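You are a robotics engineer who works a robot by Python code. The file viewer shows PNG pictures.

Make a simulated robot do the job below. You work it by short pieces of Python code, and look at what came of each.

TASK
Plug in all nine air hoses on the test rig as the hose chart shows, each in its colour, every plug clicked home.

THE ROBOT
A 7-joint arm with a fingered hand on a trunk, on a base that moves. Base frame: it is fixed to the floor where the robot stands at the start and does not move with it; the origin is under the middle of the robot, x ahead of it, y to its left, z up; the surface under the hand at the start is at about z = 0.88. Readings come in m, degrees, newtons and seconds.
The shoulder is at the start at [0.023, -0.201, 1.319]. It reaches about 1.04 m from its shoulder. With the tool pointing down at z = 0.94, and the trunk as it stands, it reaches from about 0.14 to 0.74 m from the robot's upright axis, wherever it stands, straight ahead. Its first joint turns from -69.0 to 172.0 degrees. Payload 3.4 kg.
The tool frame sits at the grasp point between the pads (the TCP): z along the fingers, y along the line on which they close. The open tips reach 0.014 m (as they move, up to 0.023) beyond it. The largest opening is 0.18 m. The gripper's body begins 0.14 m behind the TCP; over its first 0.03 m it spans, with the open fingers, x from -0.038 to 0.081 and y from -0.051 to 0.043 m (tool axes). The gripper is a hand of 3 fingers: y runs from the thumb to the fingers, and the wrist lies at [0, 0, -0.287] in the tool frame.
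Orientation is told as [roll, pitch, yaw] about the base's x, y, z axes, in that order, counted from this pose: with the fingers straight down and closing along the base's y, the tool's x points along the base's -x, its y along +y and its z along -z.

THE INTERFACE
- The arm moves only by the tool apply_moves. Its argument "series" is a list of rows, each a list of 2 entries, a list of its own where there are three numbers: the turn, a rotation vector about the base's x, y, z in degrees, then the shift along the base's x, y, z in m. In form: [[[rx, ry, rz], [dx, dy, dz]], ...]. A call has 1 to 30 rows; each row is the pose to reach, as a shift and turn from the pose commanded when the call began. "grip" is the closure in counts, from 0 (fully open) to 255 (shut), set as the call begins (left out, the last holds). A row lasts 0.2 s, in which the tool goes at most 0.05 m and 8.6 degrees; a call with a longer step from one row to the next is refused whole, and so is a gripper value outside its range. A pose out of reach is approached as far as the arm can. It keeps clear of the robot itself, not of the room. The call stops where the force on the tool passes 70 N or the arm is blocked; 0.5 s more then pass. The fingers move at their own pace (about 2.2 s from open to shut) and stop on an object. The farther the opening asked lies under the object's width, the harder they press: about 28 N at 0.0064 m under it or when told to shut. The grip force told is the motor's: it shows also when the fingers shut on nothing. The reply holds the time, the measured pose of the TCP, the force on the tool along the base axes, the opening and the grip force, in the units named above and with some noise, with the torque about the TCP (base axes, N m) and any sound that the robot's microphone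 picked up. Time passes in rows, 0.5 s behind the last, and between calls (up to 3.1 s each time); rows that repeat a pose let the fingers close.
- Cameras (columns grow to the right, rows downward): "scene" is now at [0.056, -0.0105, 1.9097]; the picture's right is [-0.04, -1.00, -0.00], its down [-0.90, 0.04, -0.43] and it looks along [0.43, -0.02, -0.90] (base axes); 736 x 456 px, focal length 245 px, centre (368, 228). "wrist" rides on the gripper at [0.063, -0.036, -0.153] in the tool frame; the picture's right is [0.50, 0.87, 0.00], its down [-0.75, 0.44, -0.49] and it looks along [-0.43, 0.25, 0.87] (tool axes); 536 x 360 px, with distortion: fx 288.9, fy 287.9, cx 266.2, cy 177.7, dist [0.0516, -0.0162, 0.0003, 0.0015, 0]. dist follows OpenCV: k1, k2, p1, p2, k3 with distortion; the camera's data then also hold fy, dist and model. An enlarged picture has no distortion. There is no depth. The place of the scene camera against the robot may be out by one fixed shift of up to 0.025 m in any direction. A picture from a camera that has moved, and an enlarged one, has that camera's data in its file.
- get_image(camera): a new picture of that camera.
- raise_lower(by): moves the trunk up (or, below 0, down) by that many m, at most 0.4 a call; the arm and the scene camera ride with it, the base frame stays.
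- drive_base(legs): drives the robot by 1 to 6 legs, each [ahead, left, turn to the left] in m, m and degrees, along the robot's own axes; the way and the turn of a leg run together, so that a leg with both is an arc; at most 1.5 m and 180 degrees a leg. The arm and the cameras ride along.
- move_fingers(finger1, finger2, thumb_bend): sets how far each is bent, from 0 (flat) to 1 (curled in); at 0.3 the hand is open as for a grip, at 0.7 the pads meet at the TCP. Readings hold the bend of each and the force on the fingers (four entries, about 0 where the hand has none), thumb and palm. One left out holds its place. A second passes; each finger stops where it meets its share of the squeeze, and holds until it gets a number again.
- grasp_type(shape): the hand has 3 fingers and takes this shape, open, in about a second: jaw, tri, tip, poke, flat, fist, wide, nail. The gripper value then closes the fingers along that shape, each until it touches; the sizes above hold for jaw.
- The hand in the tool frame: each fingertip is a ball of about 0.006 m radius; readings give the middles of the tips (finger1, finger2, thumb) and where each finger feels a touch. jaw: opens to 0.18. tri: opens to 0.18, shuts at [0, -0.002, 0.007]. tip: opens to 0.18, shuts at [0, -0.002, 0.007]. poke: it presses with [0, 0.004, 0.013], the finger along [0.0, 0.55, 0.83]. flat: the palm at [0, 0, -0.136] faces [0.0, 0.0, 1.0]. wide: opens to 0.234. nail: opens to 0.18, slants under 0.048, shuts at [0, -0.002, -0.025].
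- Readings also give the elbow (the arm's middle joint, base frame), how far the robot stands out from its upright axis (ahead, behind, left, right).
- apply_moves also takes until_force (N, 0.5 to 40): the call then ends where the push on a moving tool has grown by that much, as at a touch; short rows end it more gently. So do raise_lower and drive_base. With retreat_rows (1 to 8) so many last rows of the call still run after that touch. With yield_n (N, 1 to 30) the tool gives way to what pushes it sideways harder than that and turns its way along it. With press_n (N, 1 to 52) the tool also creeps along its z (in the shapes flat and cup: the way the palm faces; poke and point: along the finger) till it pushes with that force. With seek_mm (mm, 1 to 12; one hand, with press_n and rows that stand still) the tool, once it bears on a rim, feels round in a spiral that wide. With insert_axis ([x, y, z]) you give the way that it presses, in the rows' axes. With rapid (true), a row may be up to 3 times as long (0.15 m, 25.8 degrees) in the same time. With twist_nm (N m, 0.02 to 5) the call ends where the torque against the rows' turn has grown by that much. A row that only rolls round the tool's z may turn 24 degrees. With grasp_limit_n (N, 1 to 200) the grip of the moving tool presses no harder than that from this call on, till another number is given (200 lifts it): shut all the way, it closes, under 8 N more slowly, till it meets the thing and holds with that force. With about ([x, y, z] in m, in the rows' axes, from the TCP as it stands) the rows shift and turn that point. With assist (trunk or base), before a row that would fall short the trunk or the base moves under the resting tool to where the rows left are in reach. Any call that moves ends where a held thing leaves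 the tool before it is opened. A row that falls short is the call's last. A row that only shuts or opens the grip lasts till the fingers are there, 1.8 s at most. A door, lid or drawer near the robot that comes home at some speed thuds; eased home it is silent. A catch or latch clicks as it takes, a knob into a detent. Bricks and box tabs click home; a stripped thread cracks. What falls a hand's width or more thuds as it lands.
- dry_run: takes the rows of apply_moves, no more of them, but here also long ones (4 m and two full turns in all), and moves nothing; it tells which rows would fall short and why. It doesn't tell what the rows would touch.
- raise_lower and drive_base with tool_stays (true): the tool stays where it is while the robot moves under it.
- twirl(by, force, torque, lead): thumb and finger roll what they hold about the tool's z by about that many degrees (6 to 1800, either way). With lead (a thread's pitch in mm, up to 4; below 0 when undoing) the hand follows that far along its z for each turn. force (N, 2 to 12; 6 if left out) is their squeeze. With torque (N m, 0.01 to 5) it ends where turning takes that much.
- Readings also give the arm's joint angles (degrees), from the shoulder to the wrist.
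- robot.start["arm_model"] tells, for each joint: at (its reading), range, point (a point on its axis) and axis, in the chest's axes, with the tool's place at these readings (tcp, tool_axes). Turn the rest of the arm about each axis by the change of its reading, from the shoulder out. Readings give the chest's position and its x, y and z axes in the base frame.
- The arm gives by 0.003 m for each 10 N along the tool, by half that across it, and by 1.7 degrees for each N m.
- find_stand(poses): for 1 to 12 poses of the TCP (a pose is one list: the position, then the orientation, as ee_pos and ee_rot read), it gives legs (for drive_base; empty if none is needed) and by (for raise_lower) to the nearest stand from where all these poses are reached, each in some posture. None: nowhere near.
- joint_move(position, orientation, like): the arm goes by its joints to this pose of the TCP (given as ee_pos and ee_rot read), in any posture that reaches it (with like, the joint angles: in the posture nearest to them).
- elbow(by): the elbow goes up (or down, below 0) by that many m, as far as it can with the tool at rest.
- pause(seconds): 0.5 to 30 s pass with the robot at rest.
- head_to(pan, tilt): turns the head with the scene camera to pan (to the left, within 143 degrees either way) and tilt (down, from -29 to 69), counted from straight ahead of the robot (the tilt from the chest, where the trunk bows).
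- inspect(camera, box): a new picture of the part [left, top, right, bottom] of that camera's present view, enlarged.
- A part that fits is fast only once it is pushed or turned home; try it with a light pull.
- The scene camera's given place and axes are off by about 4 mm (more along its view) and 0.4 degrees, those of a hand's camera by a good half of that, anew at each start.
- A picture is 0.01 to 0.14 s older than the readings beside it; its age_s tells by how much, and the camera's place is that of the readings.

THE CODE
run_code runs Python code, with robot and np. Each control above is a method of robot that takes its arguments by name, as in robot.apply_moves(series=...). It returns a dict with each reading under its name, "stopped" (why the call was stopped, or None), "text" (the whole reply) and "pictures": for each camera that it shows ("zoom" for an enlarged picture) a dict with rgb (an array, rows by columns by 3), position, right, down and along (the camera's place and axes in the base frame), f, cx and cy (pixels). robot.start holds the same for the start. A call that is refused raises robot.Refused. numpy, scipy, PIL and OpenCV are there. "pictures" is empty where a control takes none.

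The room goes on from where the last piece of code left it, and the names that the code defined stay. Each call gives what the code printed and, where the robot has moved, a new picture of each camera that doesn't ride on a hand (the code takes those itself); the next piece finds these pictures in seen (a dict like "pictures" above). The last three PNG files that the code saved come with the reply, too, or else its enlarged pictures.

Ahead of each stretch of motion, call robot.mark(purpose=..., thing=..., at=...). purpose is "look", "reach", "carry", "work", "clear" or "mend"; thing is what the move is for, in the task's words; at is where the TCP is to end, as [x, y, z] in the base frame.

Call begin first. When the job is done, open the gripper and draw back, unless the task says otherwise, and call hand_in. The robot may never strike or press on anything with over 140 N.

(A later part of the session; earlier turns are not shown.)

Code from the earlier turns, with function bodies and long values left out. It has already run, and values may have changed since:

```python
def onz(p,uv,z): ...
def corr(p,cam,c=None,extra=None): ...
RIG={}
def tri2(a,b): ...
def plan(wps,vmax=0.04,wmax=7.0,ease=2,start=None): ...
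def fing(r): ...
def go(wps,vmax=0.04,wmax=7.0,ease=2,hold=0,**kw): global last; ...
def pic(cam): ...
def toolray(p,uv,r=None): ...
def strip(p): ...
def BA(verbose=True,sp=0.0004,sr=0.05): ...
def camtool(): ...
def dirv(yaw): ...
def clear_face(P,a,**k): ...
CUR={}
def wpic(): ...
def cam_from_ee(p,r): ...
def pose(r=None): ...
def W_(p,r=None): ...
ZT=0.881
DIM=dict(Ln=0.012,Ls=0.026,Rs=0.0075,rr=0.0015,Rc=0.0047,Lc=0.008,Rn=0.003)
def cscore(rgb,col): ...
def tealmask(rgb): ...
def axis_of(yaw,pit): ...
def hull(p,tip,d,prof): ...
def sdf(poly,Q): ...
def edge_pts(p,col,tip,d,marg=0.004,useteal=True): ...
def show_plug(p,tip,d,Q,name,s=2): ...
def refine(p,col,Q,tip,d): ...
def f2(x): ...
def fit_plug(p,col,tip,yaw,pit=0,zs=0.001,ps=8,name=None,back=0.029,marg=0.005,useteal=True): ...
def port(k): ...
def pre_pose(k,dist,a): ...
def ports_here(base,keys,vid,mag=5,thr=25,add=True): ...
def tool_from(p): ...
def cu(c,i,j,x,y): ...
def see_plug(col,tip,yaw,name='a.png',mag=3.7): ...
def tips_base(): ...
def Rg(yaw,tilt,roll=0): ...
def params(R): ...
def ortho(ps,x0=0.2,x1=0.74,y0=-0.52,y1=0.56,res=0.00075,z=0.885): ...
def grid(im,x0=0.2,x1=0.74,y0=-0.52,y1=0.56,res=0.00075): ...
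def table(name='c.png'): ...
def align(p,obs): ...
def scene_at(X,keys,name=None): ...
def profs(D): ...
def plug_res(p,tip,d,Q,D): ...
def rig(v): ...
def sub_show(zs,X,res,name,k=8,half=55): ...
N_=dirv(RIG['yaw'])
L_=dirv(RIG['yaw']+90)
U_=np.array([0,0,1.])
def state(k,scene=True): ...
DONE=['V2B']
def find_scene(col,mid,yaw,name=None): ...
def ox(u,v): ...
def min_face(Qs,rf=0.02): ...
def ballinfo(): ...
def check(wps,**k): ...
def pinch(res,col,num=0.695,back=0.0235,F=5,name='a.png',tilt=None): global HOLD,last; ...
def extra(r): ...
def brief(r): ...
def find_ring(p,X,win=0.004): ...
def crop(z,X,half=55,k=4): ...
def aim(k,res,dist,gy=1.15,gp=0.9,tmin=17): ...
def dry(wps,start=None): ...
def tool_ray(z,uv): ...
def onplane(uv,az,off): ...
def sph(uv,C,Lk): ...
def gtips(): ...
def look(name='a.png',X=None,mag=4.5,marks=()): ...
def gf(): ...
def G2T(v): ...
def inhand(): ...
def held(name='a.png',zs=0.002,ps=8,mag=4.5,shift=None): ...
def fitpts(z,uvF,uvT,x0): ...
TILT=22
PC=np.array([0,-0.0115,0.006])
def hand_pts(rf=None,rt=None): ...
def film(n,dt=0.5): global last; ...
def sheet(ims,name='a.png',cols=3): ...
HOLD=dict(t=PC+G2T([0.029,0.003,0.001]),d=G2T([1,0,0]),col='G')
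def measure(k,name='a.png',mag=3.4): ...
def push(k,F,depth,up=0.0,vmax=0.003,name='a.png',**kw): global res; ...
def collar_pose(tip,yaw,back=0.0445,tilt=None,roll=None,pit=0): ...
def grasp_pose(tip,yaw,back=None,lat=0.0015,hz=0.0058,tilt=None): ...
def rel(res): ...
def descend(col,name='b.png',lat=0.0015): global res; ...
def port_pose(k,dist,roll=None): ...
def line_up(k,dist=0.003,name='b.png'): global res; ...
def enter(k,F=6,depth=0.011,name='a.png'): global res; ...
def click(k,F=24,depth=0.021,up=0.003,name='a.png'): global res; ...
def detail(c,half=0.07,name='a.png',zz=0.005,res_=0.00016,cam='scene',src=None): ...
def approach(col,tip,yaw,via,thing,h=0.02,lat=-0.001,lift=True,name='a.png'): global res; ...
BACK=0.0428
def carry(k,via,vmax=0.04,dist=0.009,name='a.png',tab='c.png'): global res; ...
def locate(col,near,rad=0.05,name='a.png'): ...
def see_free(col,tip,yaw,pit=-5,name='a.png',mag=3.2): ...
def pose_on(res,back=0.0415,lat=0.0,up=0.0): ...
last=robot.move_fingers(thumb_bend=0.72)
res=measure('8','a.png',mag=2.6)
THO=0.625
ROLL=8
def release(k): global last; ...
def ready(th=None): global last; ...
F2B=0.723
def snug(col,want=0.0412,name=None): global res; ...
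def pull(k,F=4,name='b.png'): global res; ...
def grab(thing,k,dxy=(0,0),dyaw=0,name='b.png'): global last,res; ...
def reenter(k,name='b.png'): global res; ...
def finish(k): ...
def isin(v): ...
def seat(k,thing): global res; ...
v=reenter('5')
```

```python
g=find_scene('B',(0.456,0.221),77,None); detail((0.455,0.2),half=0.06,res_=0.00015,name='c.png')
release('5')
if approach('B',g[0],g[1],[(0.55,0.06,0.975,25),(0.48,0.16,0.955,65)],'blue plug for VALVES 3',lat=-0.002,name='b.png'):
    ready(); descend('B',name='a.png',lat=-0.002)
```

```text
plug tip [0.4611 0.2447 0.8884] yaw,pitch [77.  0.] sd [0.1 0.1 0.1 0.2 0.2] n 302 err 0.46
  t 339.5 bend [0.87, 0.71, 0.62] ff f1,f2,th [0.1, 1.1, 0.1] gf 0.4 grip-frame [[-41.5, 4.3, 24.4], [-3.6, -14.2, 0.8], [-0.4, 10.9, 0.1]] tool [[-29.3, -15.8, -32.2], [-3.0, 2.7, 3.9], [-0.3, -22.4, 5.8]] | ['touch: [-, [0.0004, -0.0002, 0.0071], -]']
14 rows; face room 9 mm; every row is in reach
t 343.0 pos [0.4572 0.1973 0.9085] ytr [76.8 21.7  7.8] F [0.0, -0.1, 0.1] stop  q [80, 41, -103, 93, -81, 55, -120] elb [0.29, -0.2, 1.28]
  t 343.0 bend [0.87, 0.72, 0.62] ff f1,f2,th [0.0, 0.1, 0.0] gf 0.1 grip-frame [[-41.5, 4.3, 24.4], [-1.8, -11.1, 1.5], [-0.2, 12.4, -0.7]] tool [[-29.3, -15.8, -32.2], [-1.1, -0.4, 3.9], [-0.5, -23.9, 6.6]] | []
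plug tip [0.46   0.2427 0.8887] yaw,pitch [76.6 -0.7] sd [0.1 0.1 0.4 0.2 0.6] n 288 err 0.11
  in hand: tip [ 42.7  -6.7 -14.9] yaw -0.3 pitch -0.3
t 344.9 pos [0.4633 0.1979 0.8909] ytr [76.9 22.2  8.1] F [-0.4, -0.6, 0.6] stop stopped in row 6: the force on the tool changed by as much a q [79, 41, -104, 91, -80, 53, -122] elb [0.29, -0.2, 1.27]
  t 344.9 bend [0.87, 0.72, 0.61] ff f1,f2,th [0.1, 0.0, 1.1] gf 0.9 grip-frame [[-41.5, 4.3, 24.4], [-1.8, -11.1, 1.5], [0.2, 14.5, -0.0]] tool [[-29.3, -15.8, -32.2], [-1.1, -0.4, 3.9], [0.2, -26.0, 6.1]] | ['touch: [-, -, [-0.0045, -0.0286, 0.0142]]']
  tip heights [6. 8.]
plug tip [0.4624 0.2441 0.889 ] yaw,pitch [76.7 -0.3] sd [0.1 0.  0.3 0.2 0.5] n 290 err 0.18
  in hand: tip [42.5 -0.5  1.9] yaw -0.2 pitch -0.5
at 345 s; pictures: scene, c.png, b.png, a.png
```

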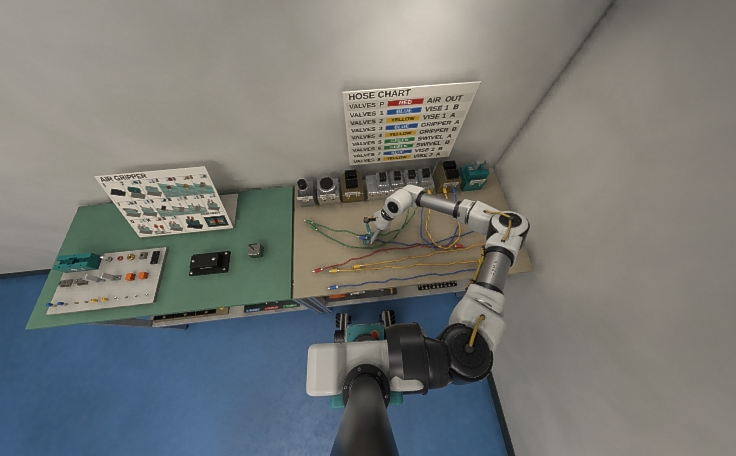

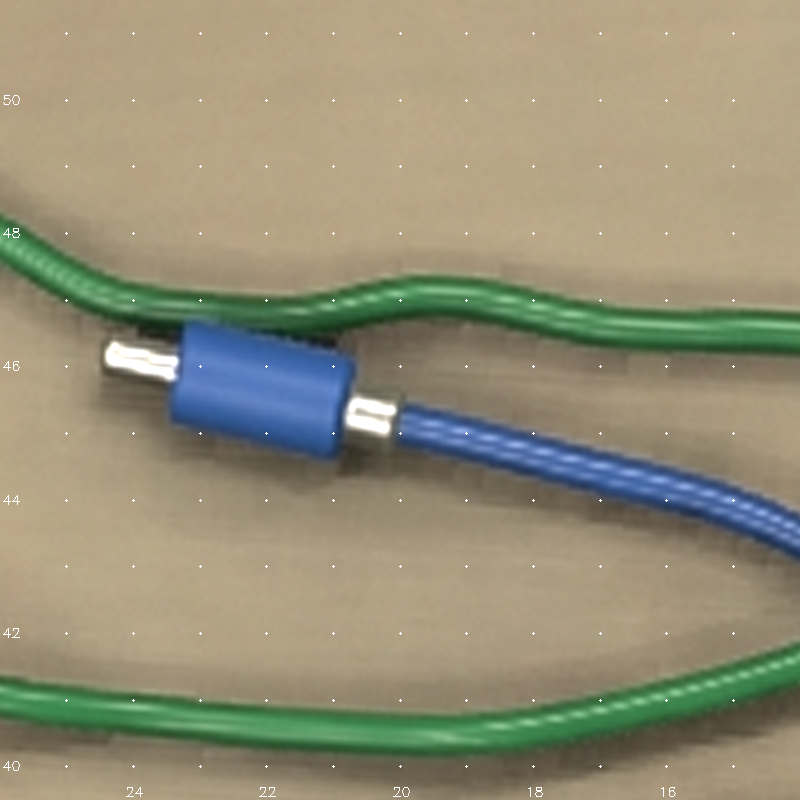

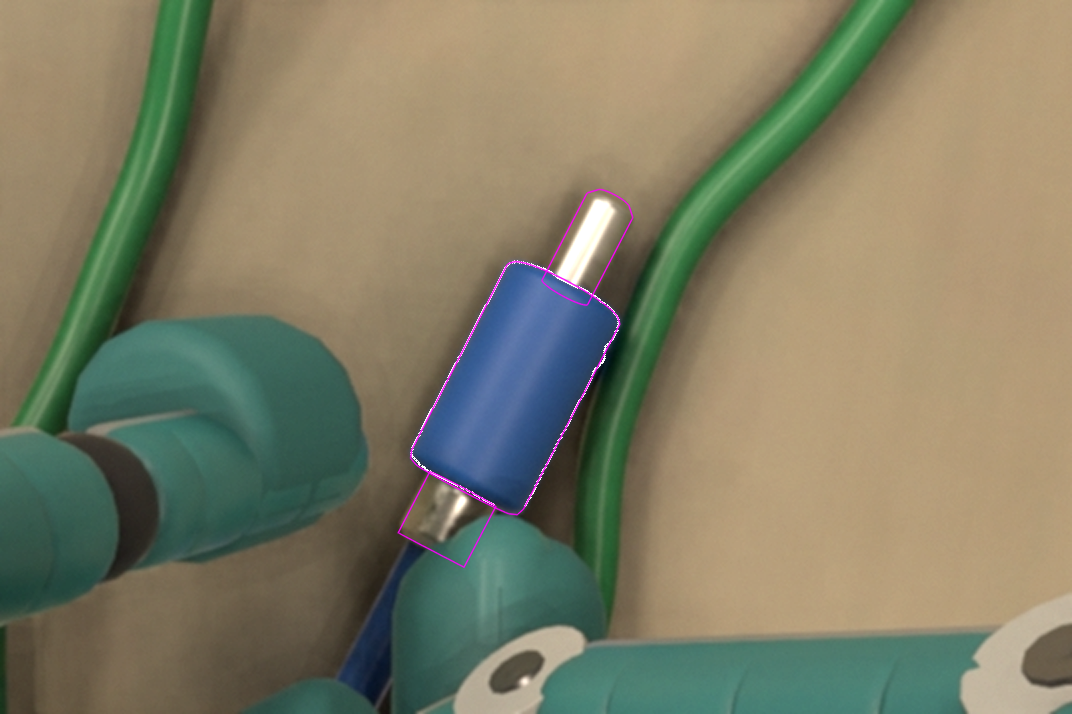

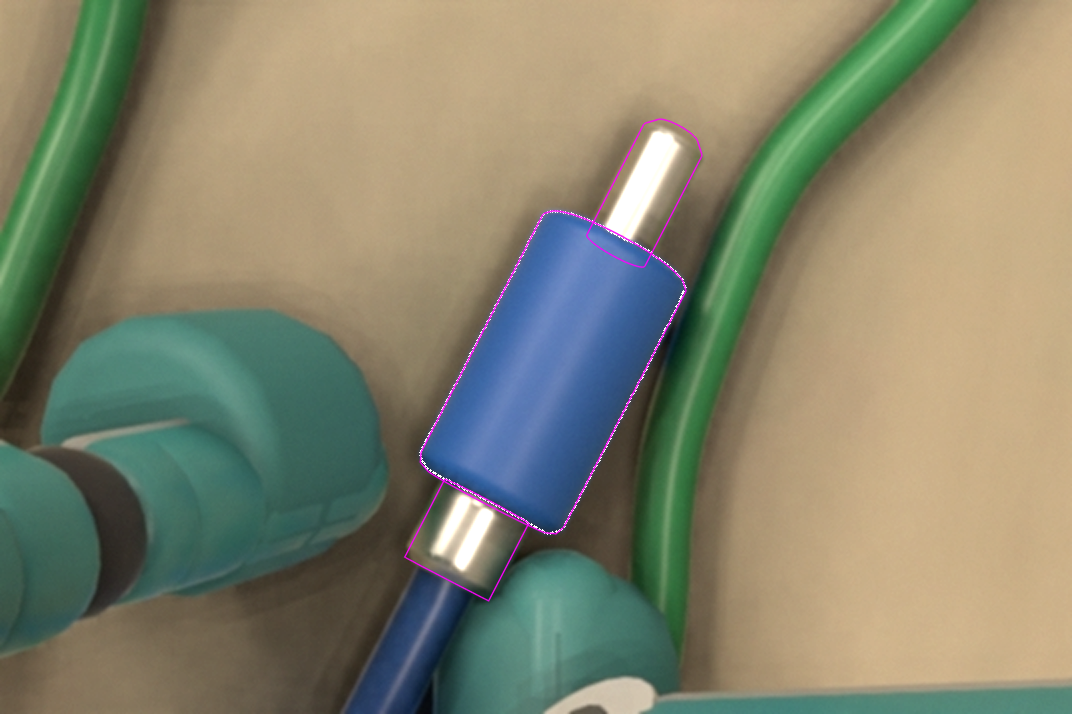

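```python
snug('B')
if grab('blue plug to VALVES 3','3',(0.002,-0.004),-3):
    carry('3',[(0.485,0.145,0.935,55,0),(0.535,0.08,0.94,20,0)],dist=0.010)
```

```text
t 345.9 pos [0.4625 0.2    0.8903] ytr [76.8 22.2  8. ] F [-0.4, -0.1, -0.2] stop  q [79, 40, -104, 91, -80, 53, -122] elb [0.29, -0.2, 1.27]
plug tip [0.4616 0.2448 0.8884] yaw,pitch [76.2 -0.6] sd [0.1 0.1 0.3 0.2 0.6] n 270 err 0.11
  in hand: tip [41.1 -0.8  2. ] yaw -0.7 pitch -0.7
  t 347.3 bend [0.87, 0.74, 0.69] ff f1,f2,th [0.0, 12.7, 17.5] gf 14.7 grip-frame [[-41.5, 4.3, 24.4], [4.6, -11.8, 6.8], [1.4, 0.5, -3.1]] tool [[-29.3, -15.8, -32.2], [6.8, 0.3, 1.4], [0.1, -12.0, 9.4]] | ['touch: [-, [0.0057, -0.0035, 0.0035], [0.0005, -0.0109, 0.009]]']
  t 349.0 bend [0.87, 0.72, 0.71] ff f1,f2,th [0.1, 0.0, 0.0] gf 0.1 grip-frame [[-41.5, 4.3, 24.4], [1.7, -15.2, 3.8], [-1.4, -8.7, 0.5]] tool [[-29.3, -15.8, -32.2], [3.0, 3.7, 3.1], [-1.1, -2.8, 5.0]] | []
t 350.3 pos [0.4658 0.1944 0.9115] ytr [73.8 22.2  8.2] F [0.4, 0.1, -0.7] stop  q [81, 42, -104, 93, -80, 54, -118] elb [0.29, -0.21, 1.28]
  t 350.3 bend [0.87, 0.72, 0.71] ff f1,f2,th [0.0, 0.0, 0.0] gf 0.0 grip-frame [[-41.5, 4.3, 24.4], [0.1, -15.8, 2.7], [0.1, -7.9, 0.0]] tool [[-29.3, -15.8, -32.2], [1.1, 4.3, 3.5], [0.1, -3.6, 6.0]] | []
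plug tip [0.4743 0.2413 0.9218] yaw,pitch [80.3  3.5] sd [0.1 0.1 0.4 0.2 0.9] n 276 err 0.06
  in hand: tip [45.2 -5.2 14.9] yaw 6.9 pitch 2.3
at 350 s; pictures: scene, b.png
```

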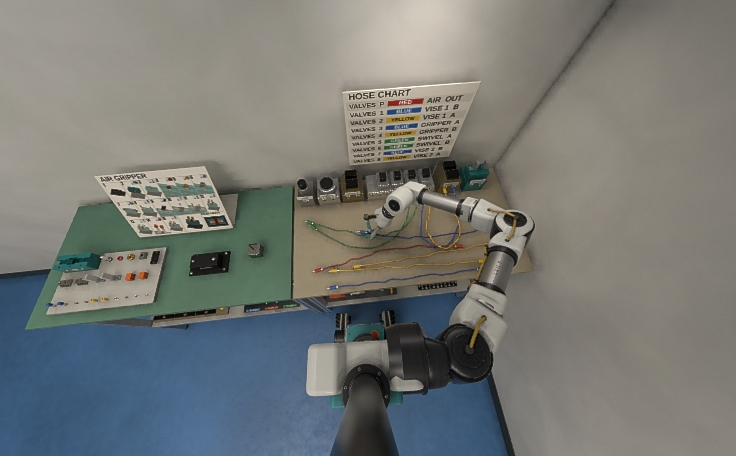

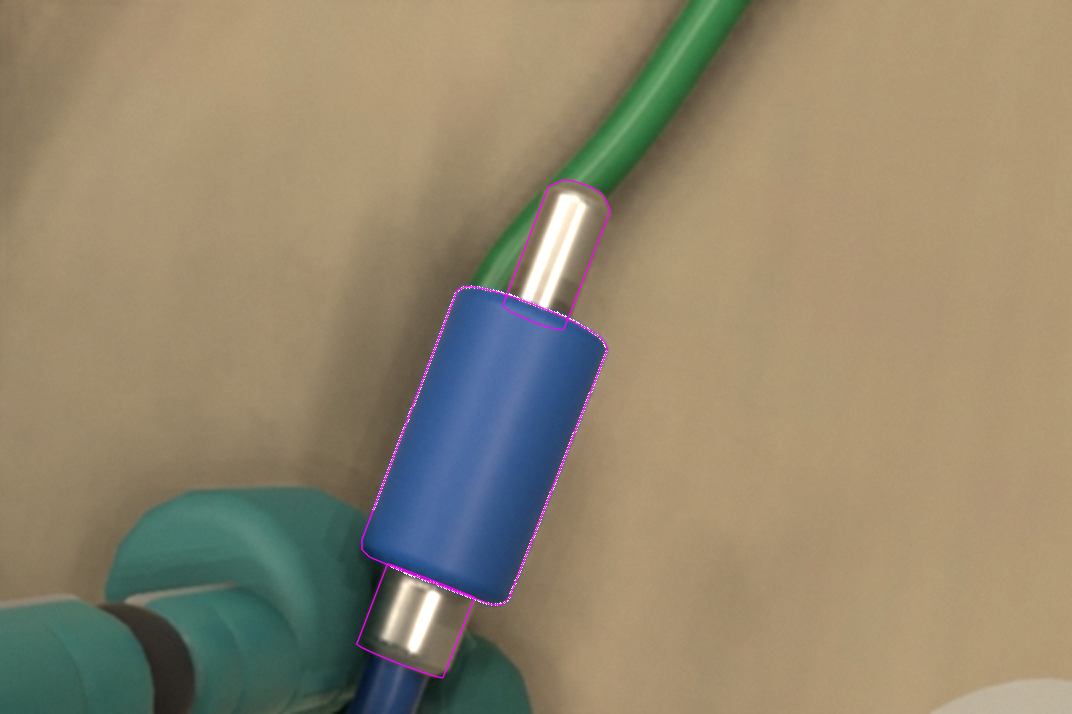

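```python
robot.mark(purpose='mend',thing='blue plug that rode up over the tips',at=[0.455,0.198,0.893])
P_,R_=pose(); a=(76.5,TILT,ROLL)
r=go([(np.array([0.451,0.199,0.8965]),a)],vmax=0.006,ease=1)
last=robot.move_fingers(thumb_bend=0.62,finger2=0.715); gf()
b=locate('B',(0.452,0.225)); d=b[2]*np.sign(b[2]@dirv(77)); yw=np.degrees(np.arctan2(d[1],d[0]))
res=see_free('B',b[1]+0.025*d,yw,-1,name='a.png'); rel(res)
```

```text
t 351.8 pos [0.4514 0.2001 0.895 ] ytr [76.5 22.   7.9] F [-0.5, 0.1, -0.8] stop  q [80, 41, -104, 94, -81, 53, -119] elb [0.29, -0.21, 1.27]
  t 352.7 bend [0.87, 0.71, 0.62] ff f1,f2,th [0.1, 0.0, 0.1] gf 0.0 grip-frame [[-41.5, 4.3, 24.4], [-2.8, -13.6, -1.3], [0.9, 12.4, -0.5]] tool [[-29.3, -15.8, -32.2], [-3.1, 2.1, 6.1], [0.6, -23.9, 6.8]] | []
plug tip [0.4431 0.2486 0.8891] yaw,pitch [89.4  0.9] sd [0.1 0.1 0.4 0.2 0.7] n 304 err 0.1
  in hand: tip [42.9  6.7 -2.9] yaw 13.0 pitch -0.9
at 353 s; pictures: scene, a.png
```

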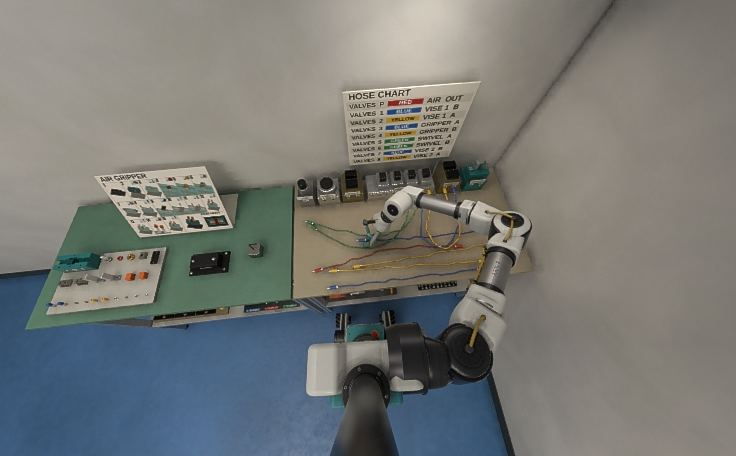

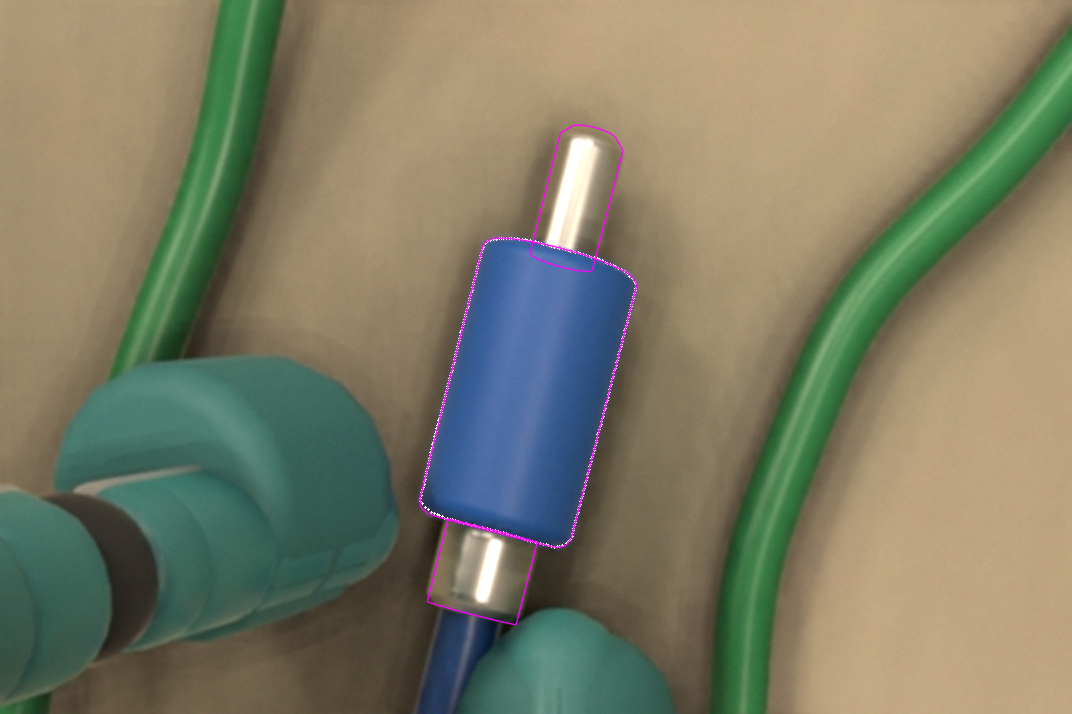

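```python
import inspect as _i
print(F2B,THO,PC,TILT,ROLL)
gf(); print(last['ee_pos'],last['ee_rot'])
```

```text
0.723 0.625 [ 0.     -0.0115  0.006 ] 22 8
  t 352.7 bend [0.87, 0.71, 0.62] ff f1,f2,th [0.1, 0.0, 0.1] gf 0.0 grip-frame [[-41.5, 4.3, 24.4], [-2.8, -13.6, -1.3], [0.9, 12.4, -0.5]] tool [[-29.3, -15.8, -32.2], [-3.1, 2.1, 6.1], [0.6, -23.9, 6.8]] | []
[0.4511, 0.2002, 0.8949] [-8.5, 21.8, -106.7]
at 353 s; pictures: none, as the robot has not moved
```

```python
def grab(thing,k,dxy=(0,0),dyaw=0,name='b.png',low=9.5):
    global last,res
    last=robot.move_fingers(thumb_bend=0.72); gf()
    if min(last['finger forces'][1],last['finger forces'][4])<low: last=robot.move_fingers(thumb_bend=0.725); gf()
    P_,R_=pose(); a=params(R_)
    robot.mark(purpose='carry',thing=thing,at=(port(k)-N_*0.05).tolist())
    r=go([(P_+[dxy[0],dxy[1],0.018],(a[0]+dyaw,a[1],a[2]))],vmax=0.009,ease=1); gf()
    HOLD['t']=PC+G2T([0.041,-0.013,0.002]); HOLD['d']=G2T(axis_of(-8,3)); res=held(name,mag=3.0)
    return last['finger forces'][1]>8 and last['finger forces'][4]>8 and not r['stopped']
print(res)
Pq,aq=pose_on((res[0],res[1],0),back=0.0412,lat=0.0,up=0.0008); print(Pq,aq,pose()[0])
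G,a=grasp_pose(res[0],res[1],lat=0); print(G,a,BACK)
print('tip heights',((tips_base()[1:,2]-ZT)*1e3).round(1))
```

```text
(array([0.44305113, 0.24862164, 0.8890593 ]), np.float64(89.42557588445888), np.float64(0.929594253110715))
[0.45466592 0.20505537 0.89217555] (np.float64(89.42557588445888), 22, 8) [0.4511 0.2002 0.8949]
[0.45476121 0.20345433 0.89070847] (np.float64(89.42557588445888), 22, 8) 0.0428
tip heights [ 6.9 11.2]
at 353 s; pictures: none, as the robot has not moved
```

```python
print(DIM)
robot.mark(purpose='mend',thing='blue plug for port 3',at=Pq.tolist())
r=go([(Pq+U_*0.0003,aq)],vmax=0.004,wmax=4,ease=0,hold=1); gf()
ready()
print('tip heights',((tips_base()[1:,2]-ZT)*1e3).round(1))
res=see_plug('B',res[0],res[1],name='a.png',mag=3.2); rel(res)
```

```text
{'Ln': 0.012, 'Ls': np.float64(0.025668246005163688), 'Rs': np.float64(0.007378412756560952), 'rr': np.float64(0.0011955079633302755), 'Rc': np.float64(0.004352823475616197), 'Lc': 0.008, 'Rn': 0.003, 'rf': np.float64(0.0003967672802906056)}
t 354.5 pos [0.4538 0.2049 0.893 ] ytr [89.2 22.2  8.1] F [0.2, -0.1, 0.5] stop  q [78, 38, -102, 88, -77, 58, -136] elb [0.3, -0.19, 1.26]
  t 354.5 bend [0.87, 0.71, 0.62] ff f1,f2,th [0.0, 0.4, 0.0] gf 0.3 grip-frame [[-41.5, 4.3, 24.4], [-2.8, -13.6, -1.3], [0.9, 12.4, -0.5]] tool [[-29.3, -15.8, -32.2], [-3.1, 2.1, 6.1], [0.6, -23.9, 6.8]] | ['touch: [-, [-0.004, -0.002, 0.0125], -]']
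  t 355.4 bend [0.87, 0.72, 0.62] ff f1,f2,th [0.1, 0.0, 0.1] gf 0.0 grip-frame [[-41.5, 4.3, 24.4], [-0.4, -11.9, 2.0], [0.9, 12.4, -0.5]] tool [[-29.3, -15.8, -32.2], [0.4, 0.4, 4.0], [0.6, -23.9, 6.8]] | []
tip heights [7.4 8.3]
plug tip [0.442  0.2483 0.8891] yaw,pitch [90.2 -0.3] sd [0.1 0.  0.3 0.2 0.5] n 266 err 0.09
  in hand: tip [40.6  0.5  0.8] yaw 0.9 pitch -0.7
at 355 s; pictures: scene, a.png
```

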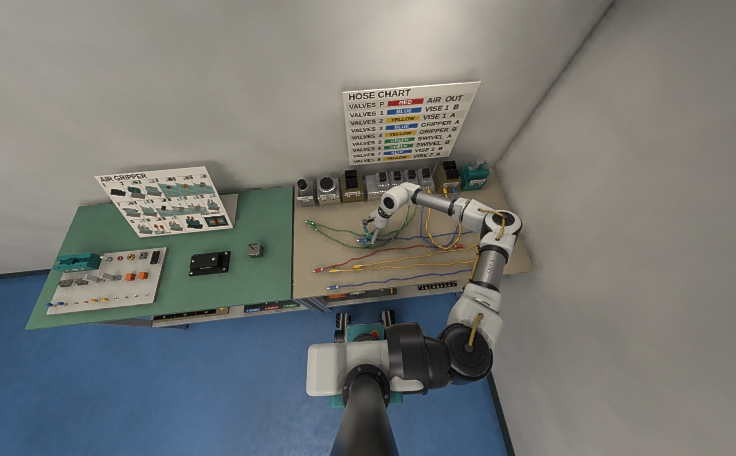

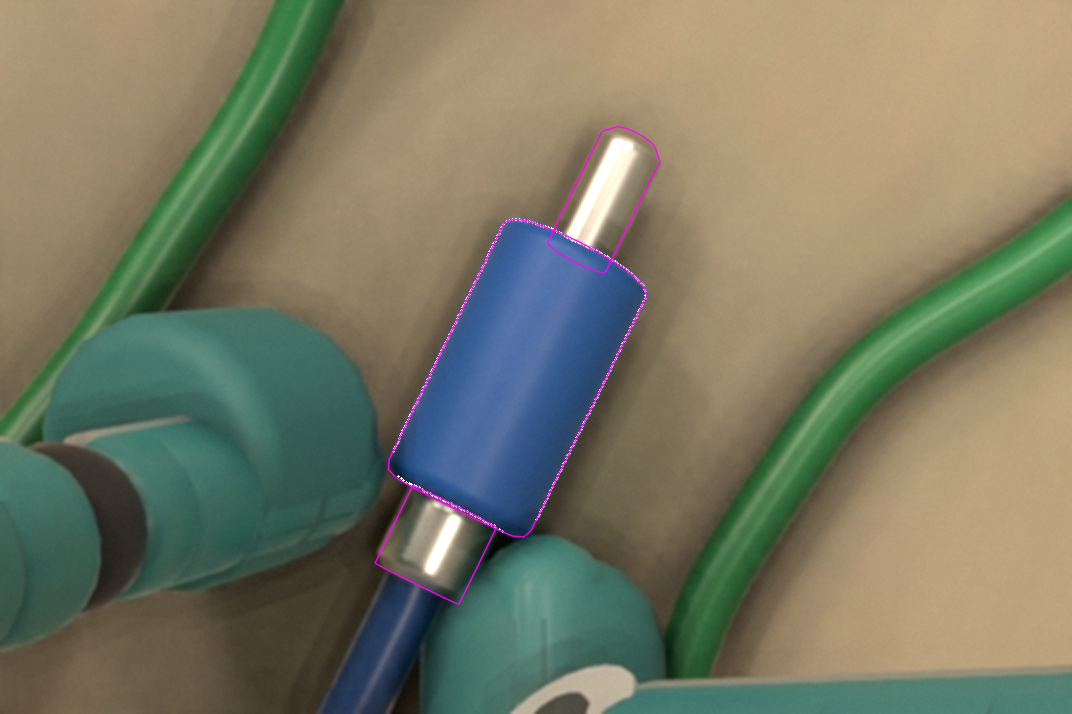

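```python
ok=grab('blue plug for port 3','3',(0.003,-0.004),-4); print(ok)
```

```text
t 356.7 bend [0.87, 0.72, 0.69] ff f1,f2,th [0.0, 11.5, 15.9] gf 13.5 grip-frame [[-41.5, 4.3, 24.4], [-0.8, -14.8, 1.9], [1.4, 0.9, -2.9]] tool [[-29.3, -15.8, -32.2], [0.0, 3.3, 3.9], [0.2, -12.4, 9.2]] | ['touch: [-, [0.0004, -0.0009, 0.0076], [-0.0007, -0.0109, 0.0113]]']
t 358.1 pos [0.4581 0.2014 0.9102] ytr [85.3 21.9  7.9] F [0.0, -0.3, -0.4] stop  q [80, 40, -102, 90, -78, 58, -130] elb [0.29, -0.19, 1.27]
  t 358.1 bend [0.87, 0.72, 0.69] ff f1,f2,th [0.1, 11.9, 11.0] gf 11.7 grip-frame [[-41.5, 4.3, 24.4], [-0.4, -12.2, 4.0], [1.1, 2.1, -4.4]] tool [[-29.3, -15.8, -32.2], [1.1, 0.7, 2.1], [-0.6, -13.6, 10.5]] | ['touch: [-, [0.0008, -0.0024, 0.0078], [-0.0003, -0.0102, 0.0088]]']
plug tip [0.4557 0.2466 0.9092] yaw,pitch [83.4  4.2] sd [0.1 0.1 0.4 0.2 1. ] n 208 err 0.07
  in hand: tip [42.6 -5.6  3.8] yaw -1.2 pitch 4.5
True
at 358 s; pictures: scene, b.png
```

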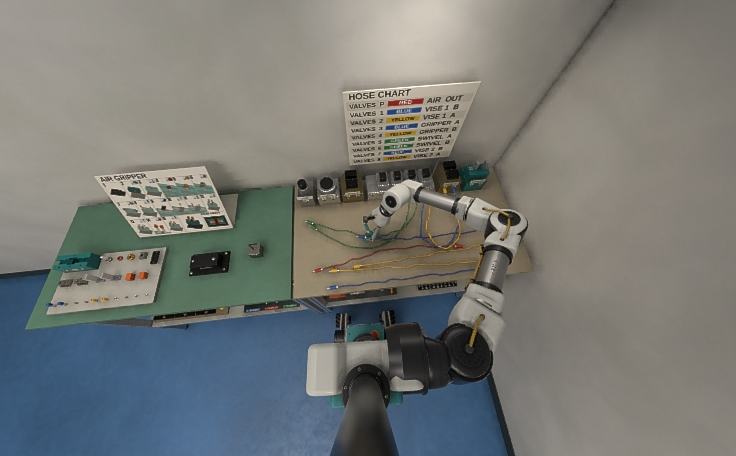

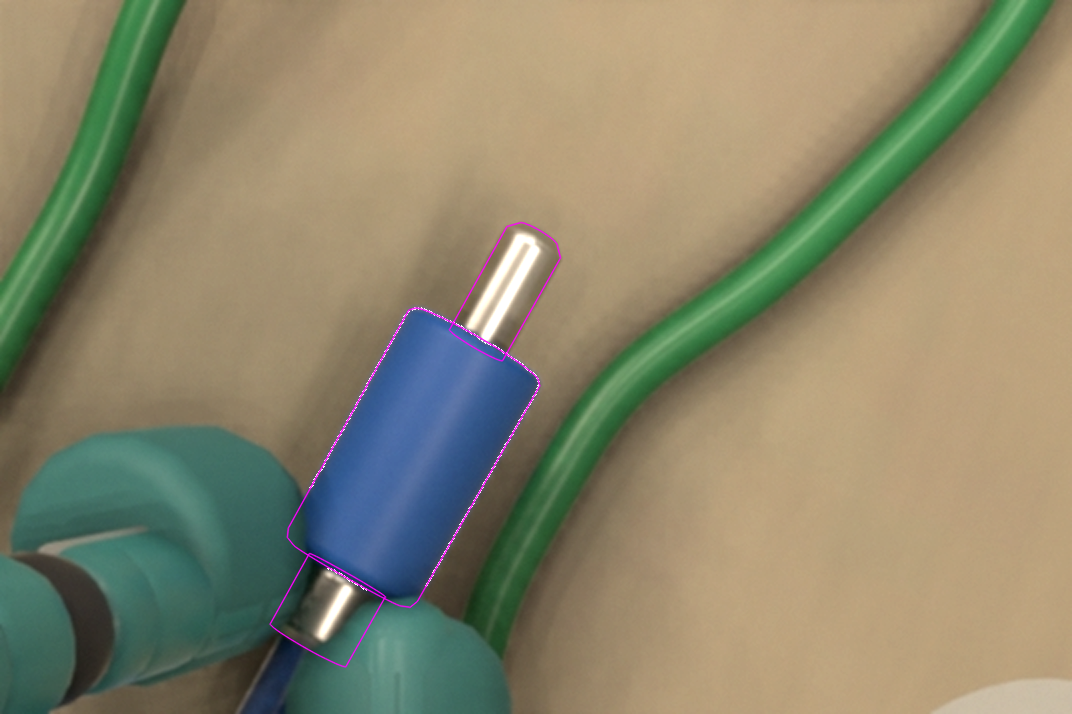

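```python
ok=carry('3',[(0.485,0.145,0.935,55,0),(0.535,0.08,0.94,20,0)],dist=0.011); print(ok)
```

```text
15 rows; face room 30 mm; every row is in reach
t 361.9 pos [0.605  0.0485 0.929 ] ytr [ 5.1 17.8  7.9] F [0.5, 0.0, -0.7] stop  q [88, 46, -106, 85, -95, 53, -53] elb [0.28, -0.23, 1.31]
  t 361.9 bend [0.87, 0.75, 0.69] ff f1,f2,th [0.0, 11.0, 10.2] gf 11.2 grip-frame [[-41.5, 4.3, 24.4], [6.2, -9.0, 9.3], [1.5, 3.7, -3.2]] tool [[-29.3, -15.8, -32.2], [9.2, -2.5, -0.3], [0.2, -15.2, 9.5]] | ['touch: [-, [0.005, -0.005, 0.0036], [0.002, -0.0142, 0.006]]']
  rings ['3', '4'] camera shift [-0.2  0.7  0.1] res [-0.1 -0.1  0.2  0.1]
plug tip [0.6528 0.0717 0.9249] yaw,pitch [34.4  0.1] sd [0.4 0.3 4.  0.4 8. ] n 96 err 0.11
  in hand: tip [48.   5.9  2.6] yaw 29.0 pitch -0.1
  => to port (fwd,left,up) [  7.  -12.6   1.3] yaw err 30.8 pitch 0.1
True
at 362 s; pictures: scene, c.png, a.png
```

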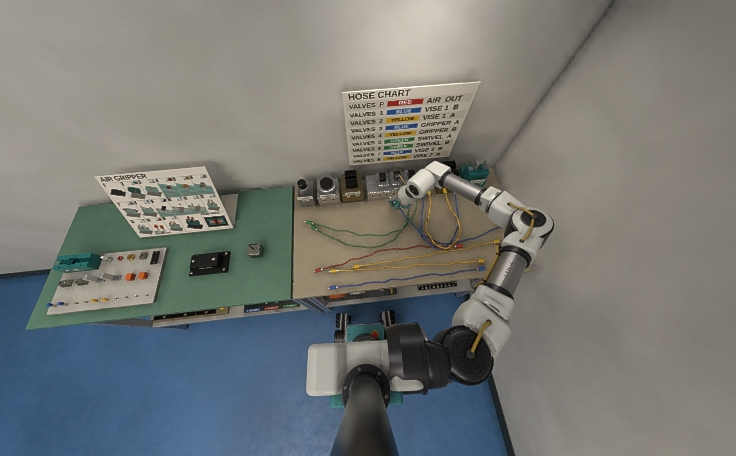

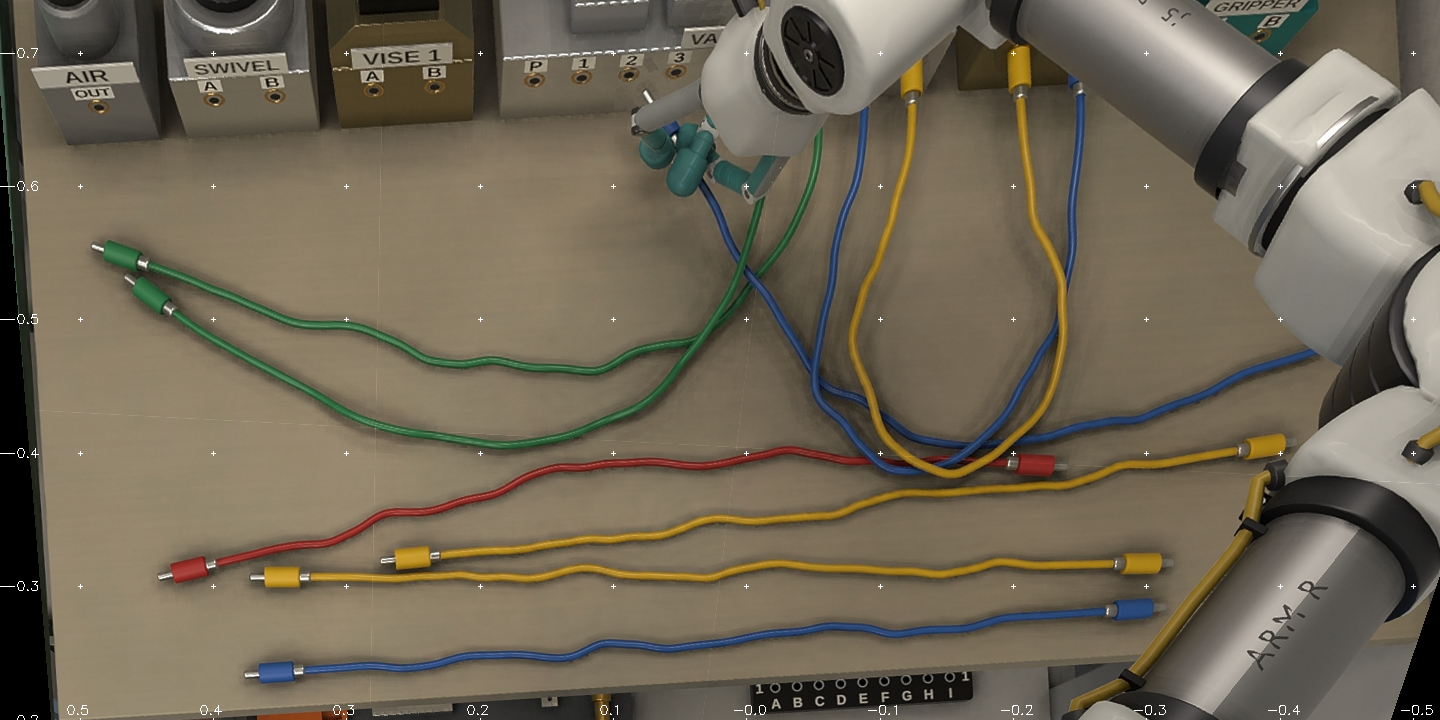

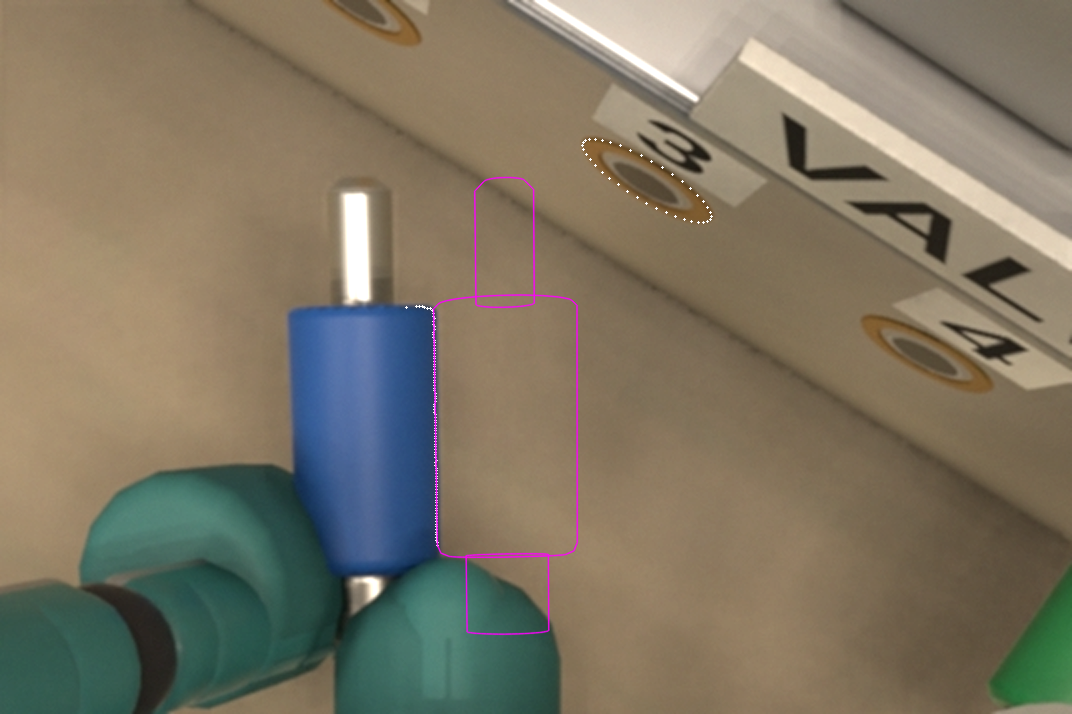

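```python
robot.mark(purpose='mend',thing='blue plug for port 3',at=pose()[0].tolist())
last=robot.move_fingers(finger2=0.72); gf()
P_,R_=pose(); g=gtips()/1e3; mid=(g[1]+g[2])/2
z=look('a.png',mag=2.8)
```

```text
t 363.0 bend [0.87, 0.72, 0.69] ff f1,f2,th [0.1, 0.1, 0.0] gf 0.0 grip-frame [[-41.5, 4.3, 24.4], [-0.6, -10.9, 1.2], [1.5, 3.7, -3.2]] tool [[-29.3, -15.8, -32.2], [-0.1, -0.6, 4.7], [0.2, -15.2, 9.5]] | []
at 363 s; pictures: scene, a.png
```

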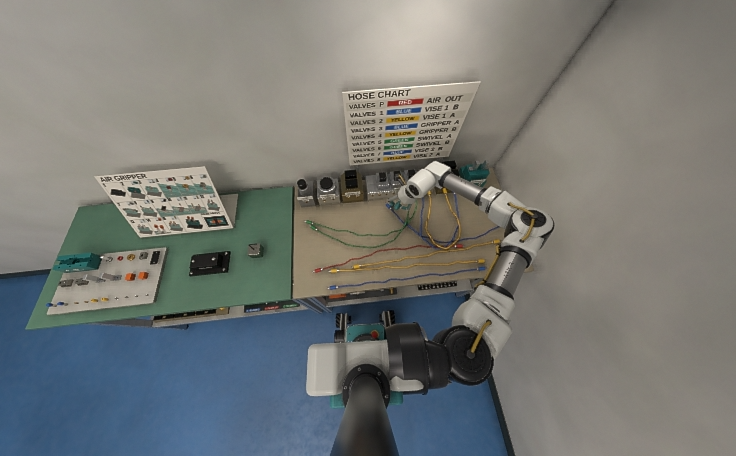

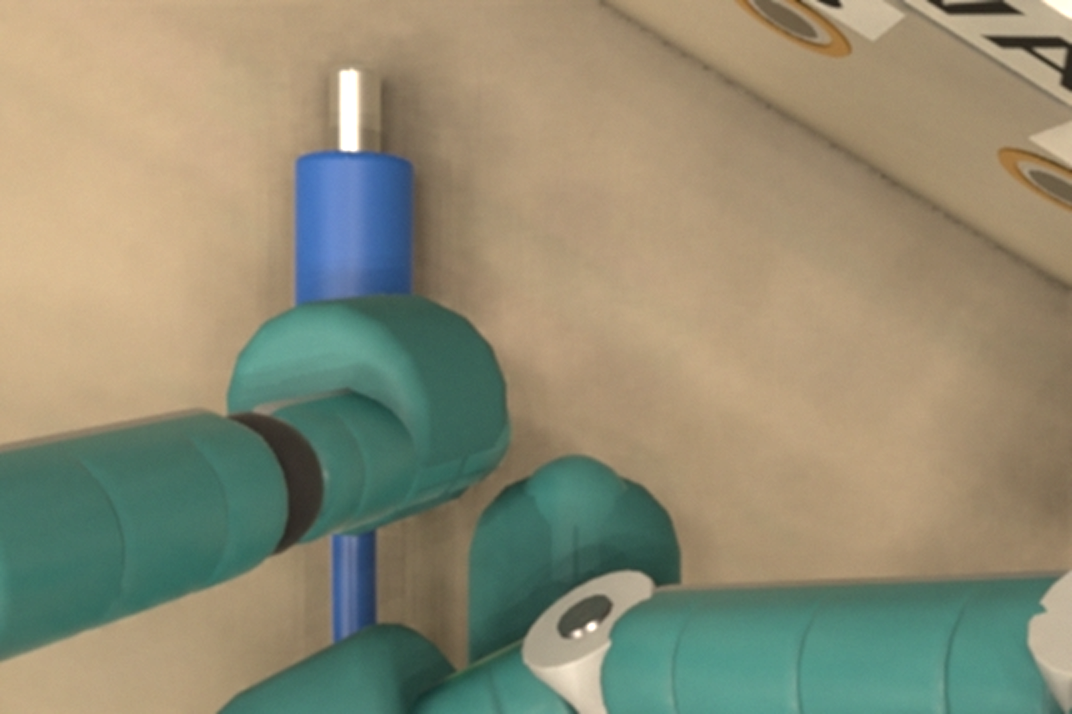

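```python
z=CUR['z']
t0=onz(z,(354/2,68/2),ZT+0.0074); t1=onz(z,(354/2,600/2),ZT+0.004); d=t0-t1; y0=np.degrees(np.arctan2(d[1],d[0])); print(t0,y0)
res=see_plug('B',t0,y0,name='a.png',mag=2.8); rel(res)
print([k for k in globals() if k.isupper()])
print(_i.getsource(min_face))
G,a=grasp_pose(res[0],res[1],lat=0); print(G,a)
```

```text
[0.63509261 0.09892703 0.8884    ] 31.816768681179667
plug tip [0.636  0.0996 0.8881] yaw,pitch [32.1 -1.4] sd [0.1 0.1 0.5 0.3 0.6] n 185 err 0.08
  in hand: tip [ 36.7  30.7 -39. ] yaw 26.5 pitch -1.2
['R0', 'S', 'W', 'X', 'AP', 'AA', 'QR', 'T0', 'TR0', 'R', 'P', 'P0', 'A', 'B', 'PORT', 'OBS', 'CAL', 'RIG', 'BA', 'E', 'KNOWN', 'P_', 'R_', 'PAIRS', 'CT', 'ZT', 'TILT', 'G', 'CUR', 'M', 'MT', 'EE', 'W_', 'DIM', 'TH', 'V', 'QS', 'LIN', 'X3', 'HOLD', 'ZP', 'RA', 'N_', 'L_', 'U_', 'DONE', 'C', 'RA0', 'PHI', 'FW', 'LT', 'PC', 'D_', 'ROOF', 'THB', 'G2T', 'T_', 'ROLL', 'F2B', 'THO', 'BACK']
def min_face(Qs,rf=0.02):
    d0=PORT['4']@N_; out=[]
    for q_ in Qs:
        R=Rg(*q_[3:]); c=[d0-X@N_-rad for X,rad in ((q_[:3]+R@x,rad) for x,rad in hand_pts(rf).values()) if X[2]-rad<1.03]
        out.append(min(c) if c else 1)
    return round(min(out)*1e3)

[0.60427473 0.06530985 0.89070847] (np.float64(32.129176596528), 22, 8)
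at 363 s; pictures: a.png
```

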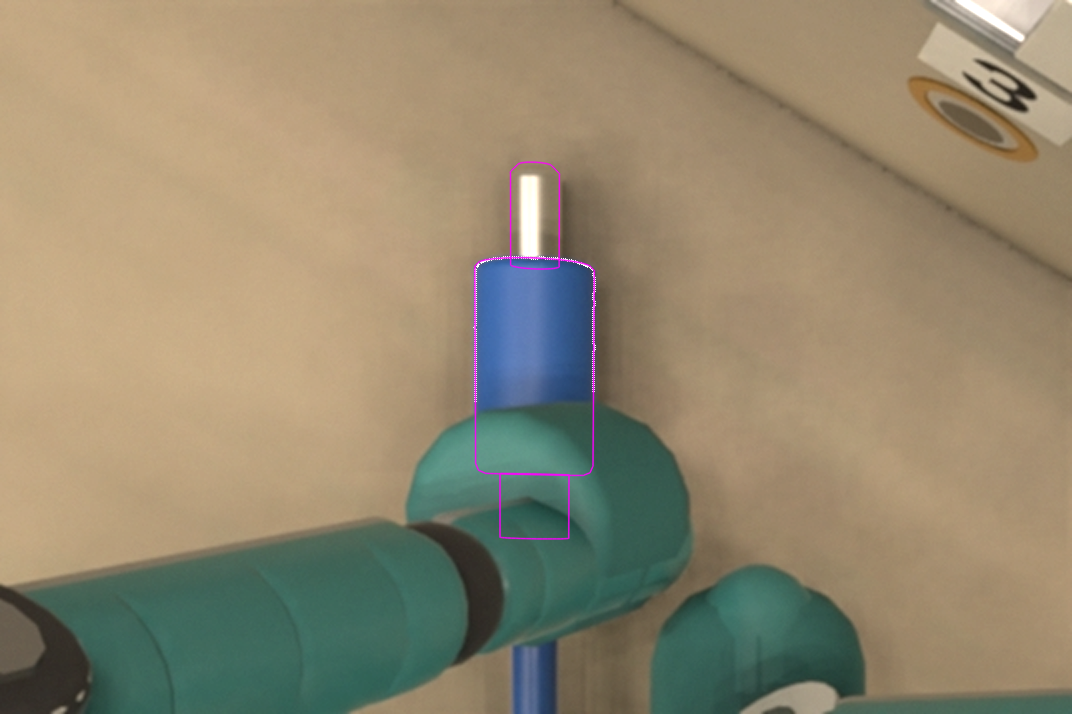

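```python
G,a=grasp_pose(res[0],res[1],lat=0.0)
wps=[(G+[0,0,0.016],a)]
ok=check(wps+[(G,a)],vmax=0.012)
if ok:
    robot.mark(purpose='mend',thing='blue plug for port 3',at=G.tolist())
    last=robot.move_fingers(thumb_bend=THO,finger2=F2B); gf()
    r=go(wps,vmax=0.012,hold=1); gf()
    res=see_plug('B',res[0],res[1],name='a.png',mag=3.0); rel(res)
```

```text
8 rows; face room 23 mm; every row is in reach
  t 364.1 bend [0.87, 0.72, 0.62] ff f1,f2,th [0.0, 0.0, 0.0] gf 0.1 grip-frame [[-41.5, 4.3, 24.4], [-1.1, -11.7, 1.7], [-0.0, 14.2, -1.0]] tool [[-29.3, -15.8, -32.2], [-0.4, 0.2, 4.0], [-0.4, -25.7, 6.9]] | []
t 365.9 pos [0.6022 0.0651 0.9087] ytr [32.2 22.2  8.2] F [-0.1, 0.3, 0.8] stop  q [81, 47, -101, 80, -84, 49, -92] elb [0.27, -0.23, 1.29]
  t 365.9 bend [0.87, 0.72, 0.62] ff f1,f2,th [0.1, 0.0, 0.1] gf 0.0 grip-frame [[-41.5, 4.3, 24.4], [-1.1, -11.7, 1.7], [-0.0, 14.2, -1.0]] tool [[-29.3, -15.8, -32.2], [-0.4, 0.2, 4.0], [-0.4, -25.7, 6.9]] | []
plug tip [0.6337 0.0996 0.8883] yaw,pitch [32.5 -1.3] sd [0.1 0.1 0.4 0.2 0.6] n 245 err 0.1
  in hand: tip [ 42.7  -2.1 -16.6] yaw 0.2 pitch -1.6
at 366 s; pictures: scene, a.png
```

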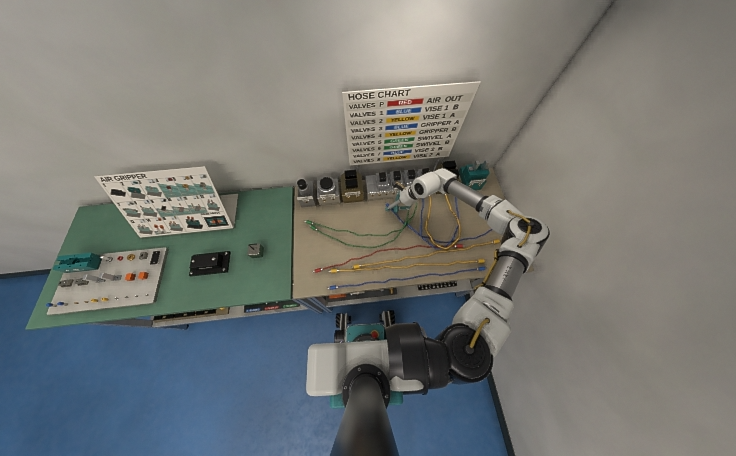

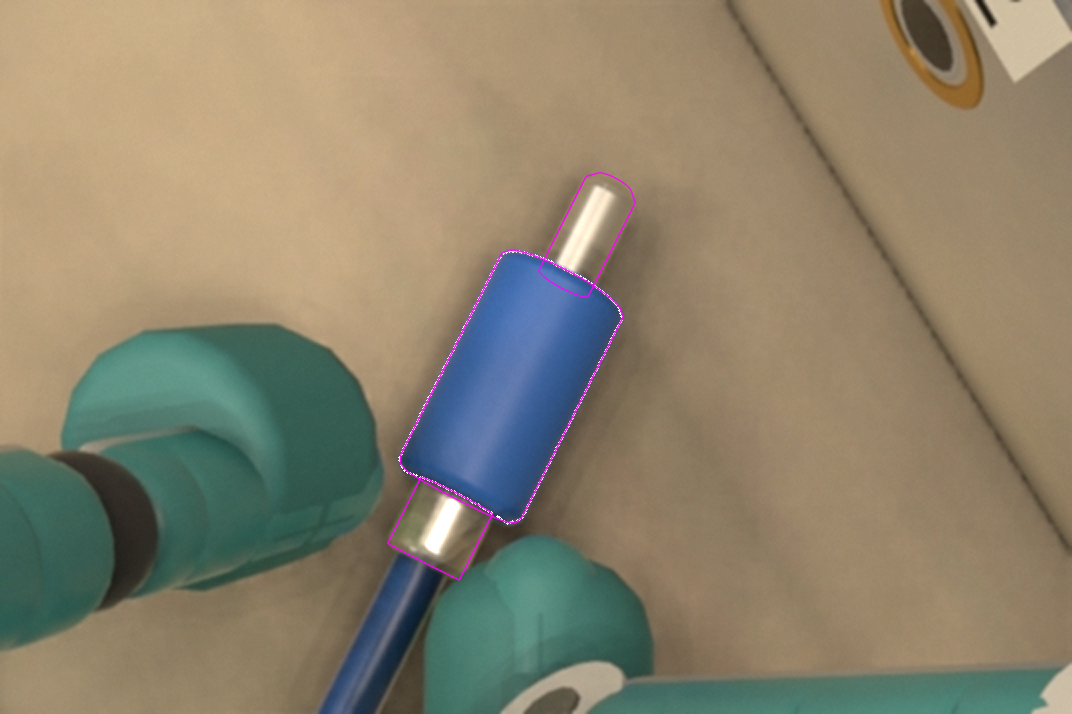

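```python
descend('B','a.png',lat=0.001)
```

```text
t 367.7 pos [0.6049 0.0655 0.8912] ytr [32.1 21.6  8.1] F [0.1, 0.8, 0.7] stop stopped in row 6: the force on the tool changed by as much a q [79, 46, -101, 78, -85, 48, -92] elb [0.27, -0.23, 1.28]
  t 367.7 bend [0.87, 0.72, 0.63] ff f1,f2,th [0.0, 0.1, 1.0] gf 0.7 grip-frame [[-41.5, 4.3, 24.4], [-1.1, -11.7, 1.7], [1.2, 12.3, -1.7]] tool [[-29.3, -15.8, -32.2], [-0.4, 0.2, 4.0], [0.5, -23.8, 8.0]] | ['touch: [-, -, [-0.0048, -0.0258, 0.015]]']
  tip heights [6.3 6.4]
plug tip [0.6351 0.1004 0.8881] yaw,pitch [32.5 -1.5] sd [0.1 0.1 0.3 0.2 0.6] n 276 err 0.11
  in hand: tip [41.9  1.5  0.9] yaw 0.1 pitch -1.1
at 368 s; pictures: scene, a.png
```

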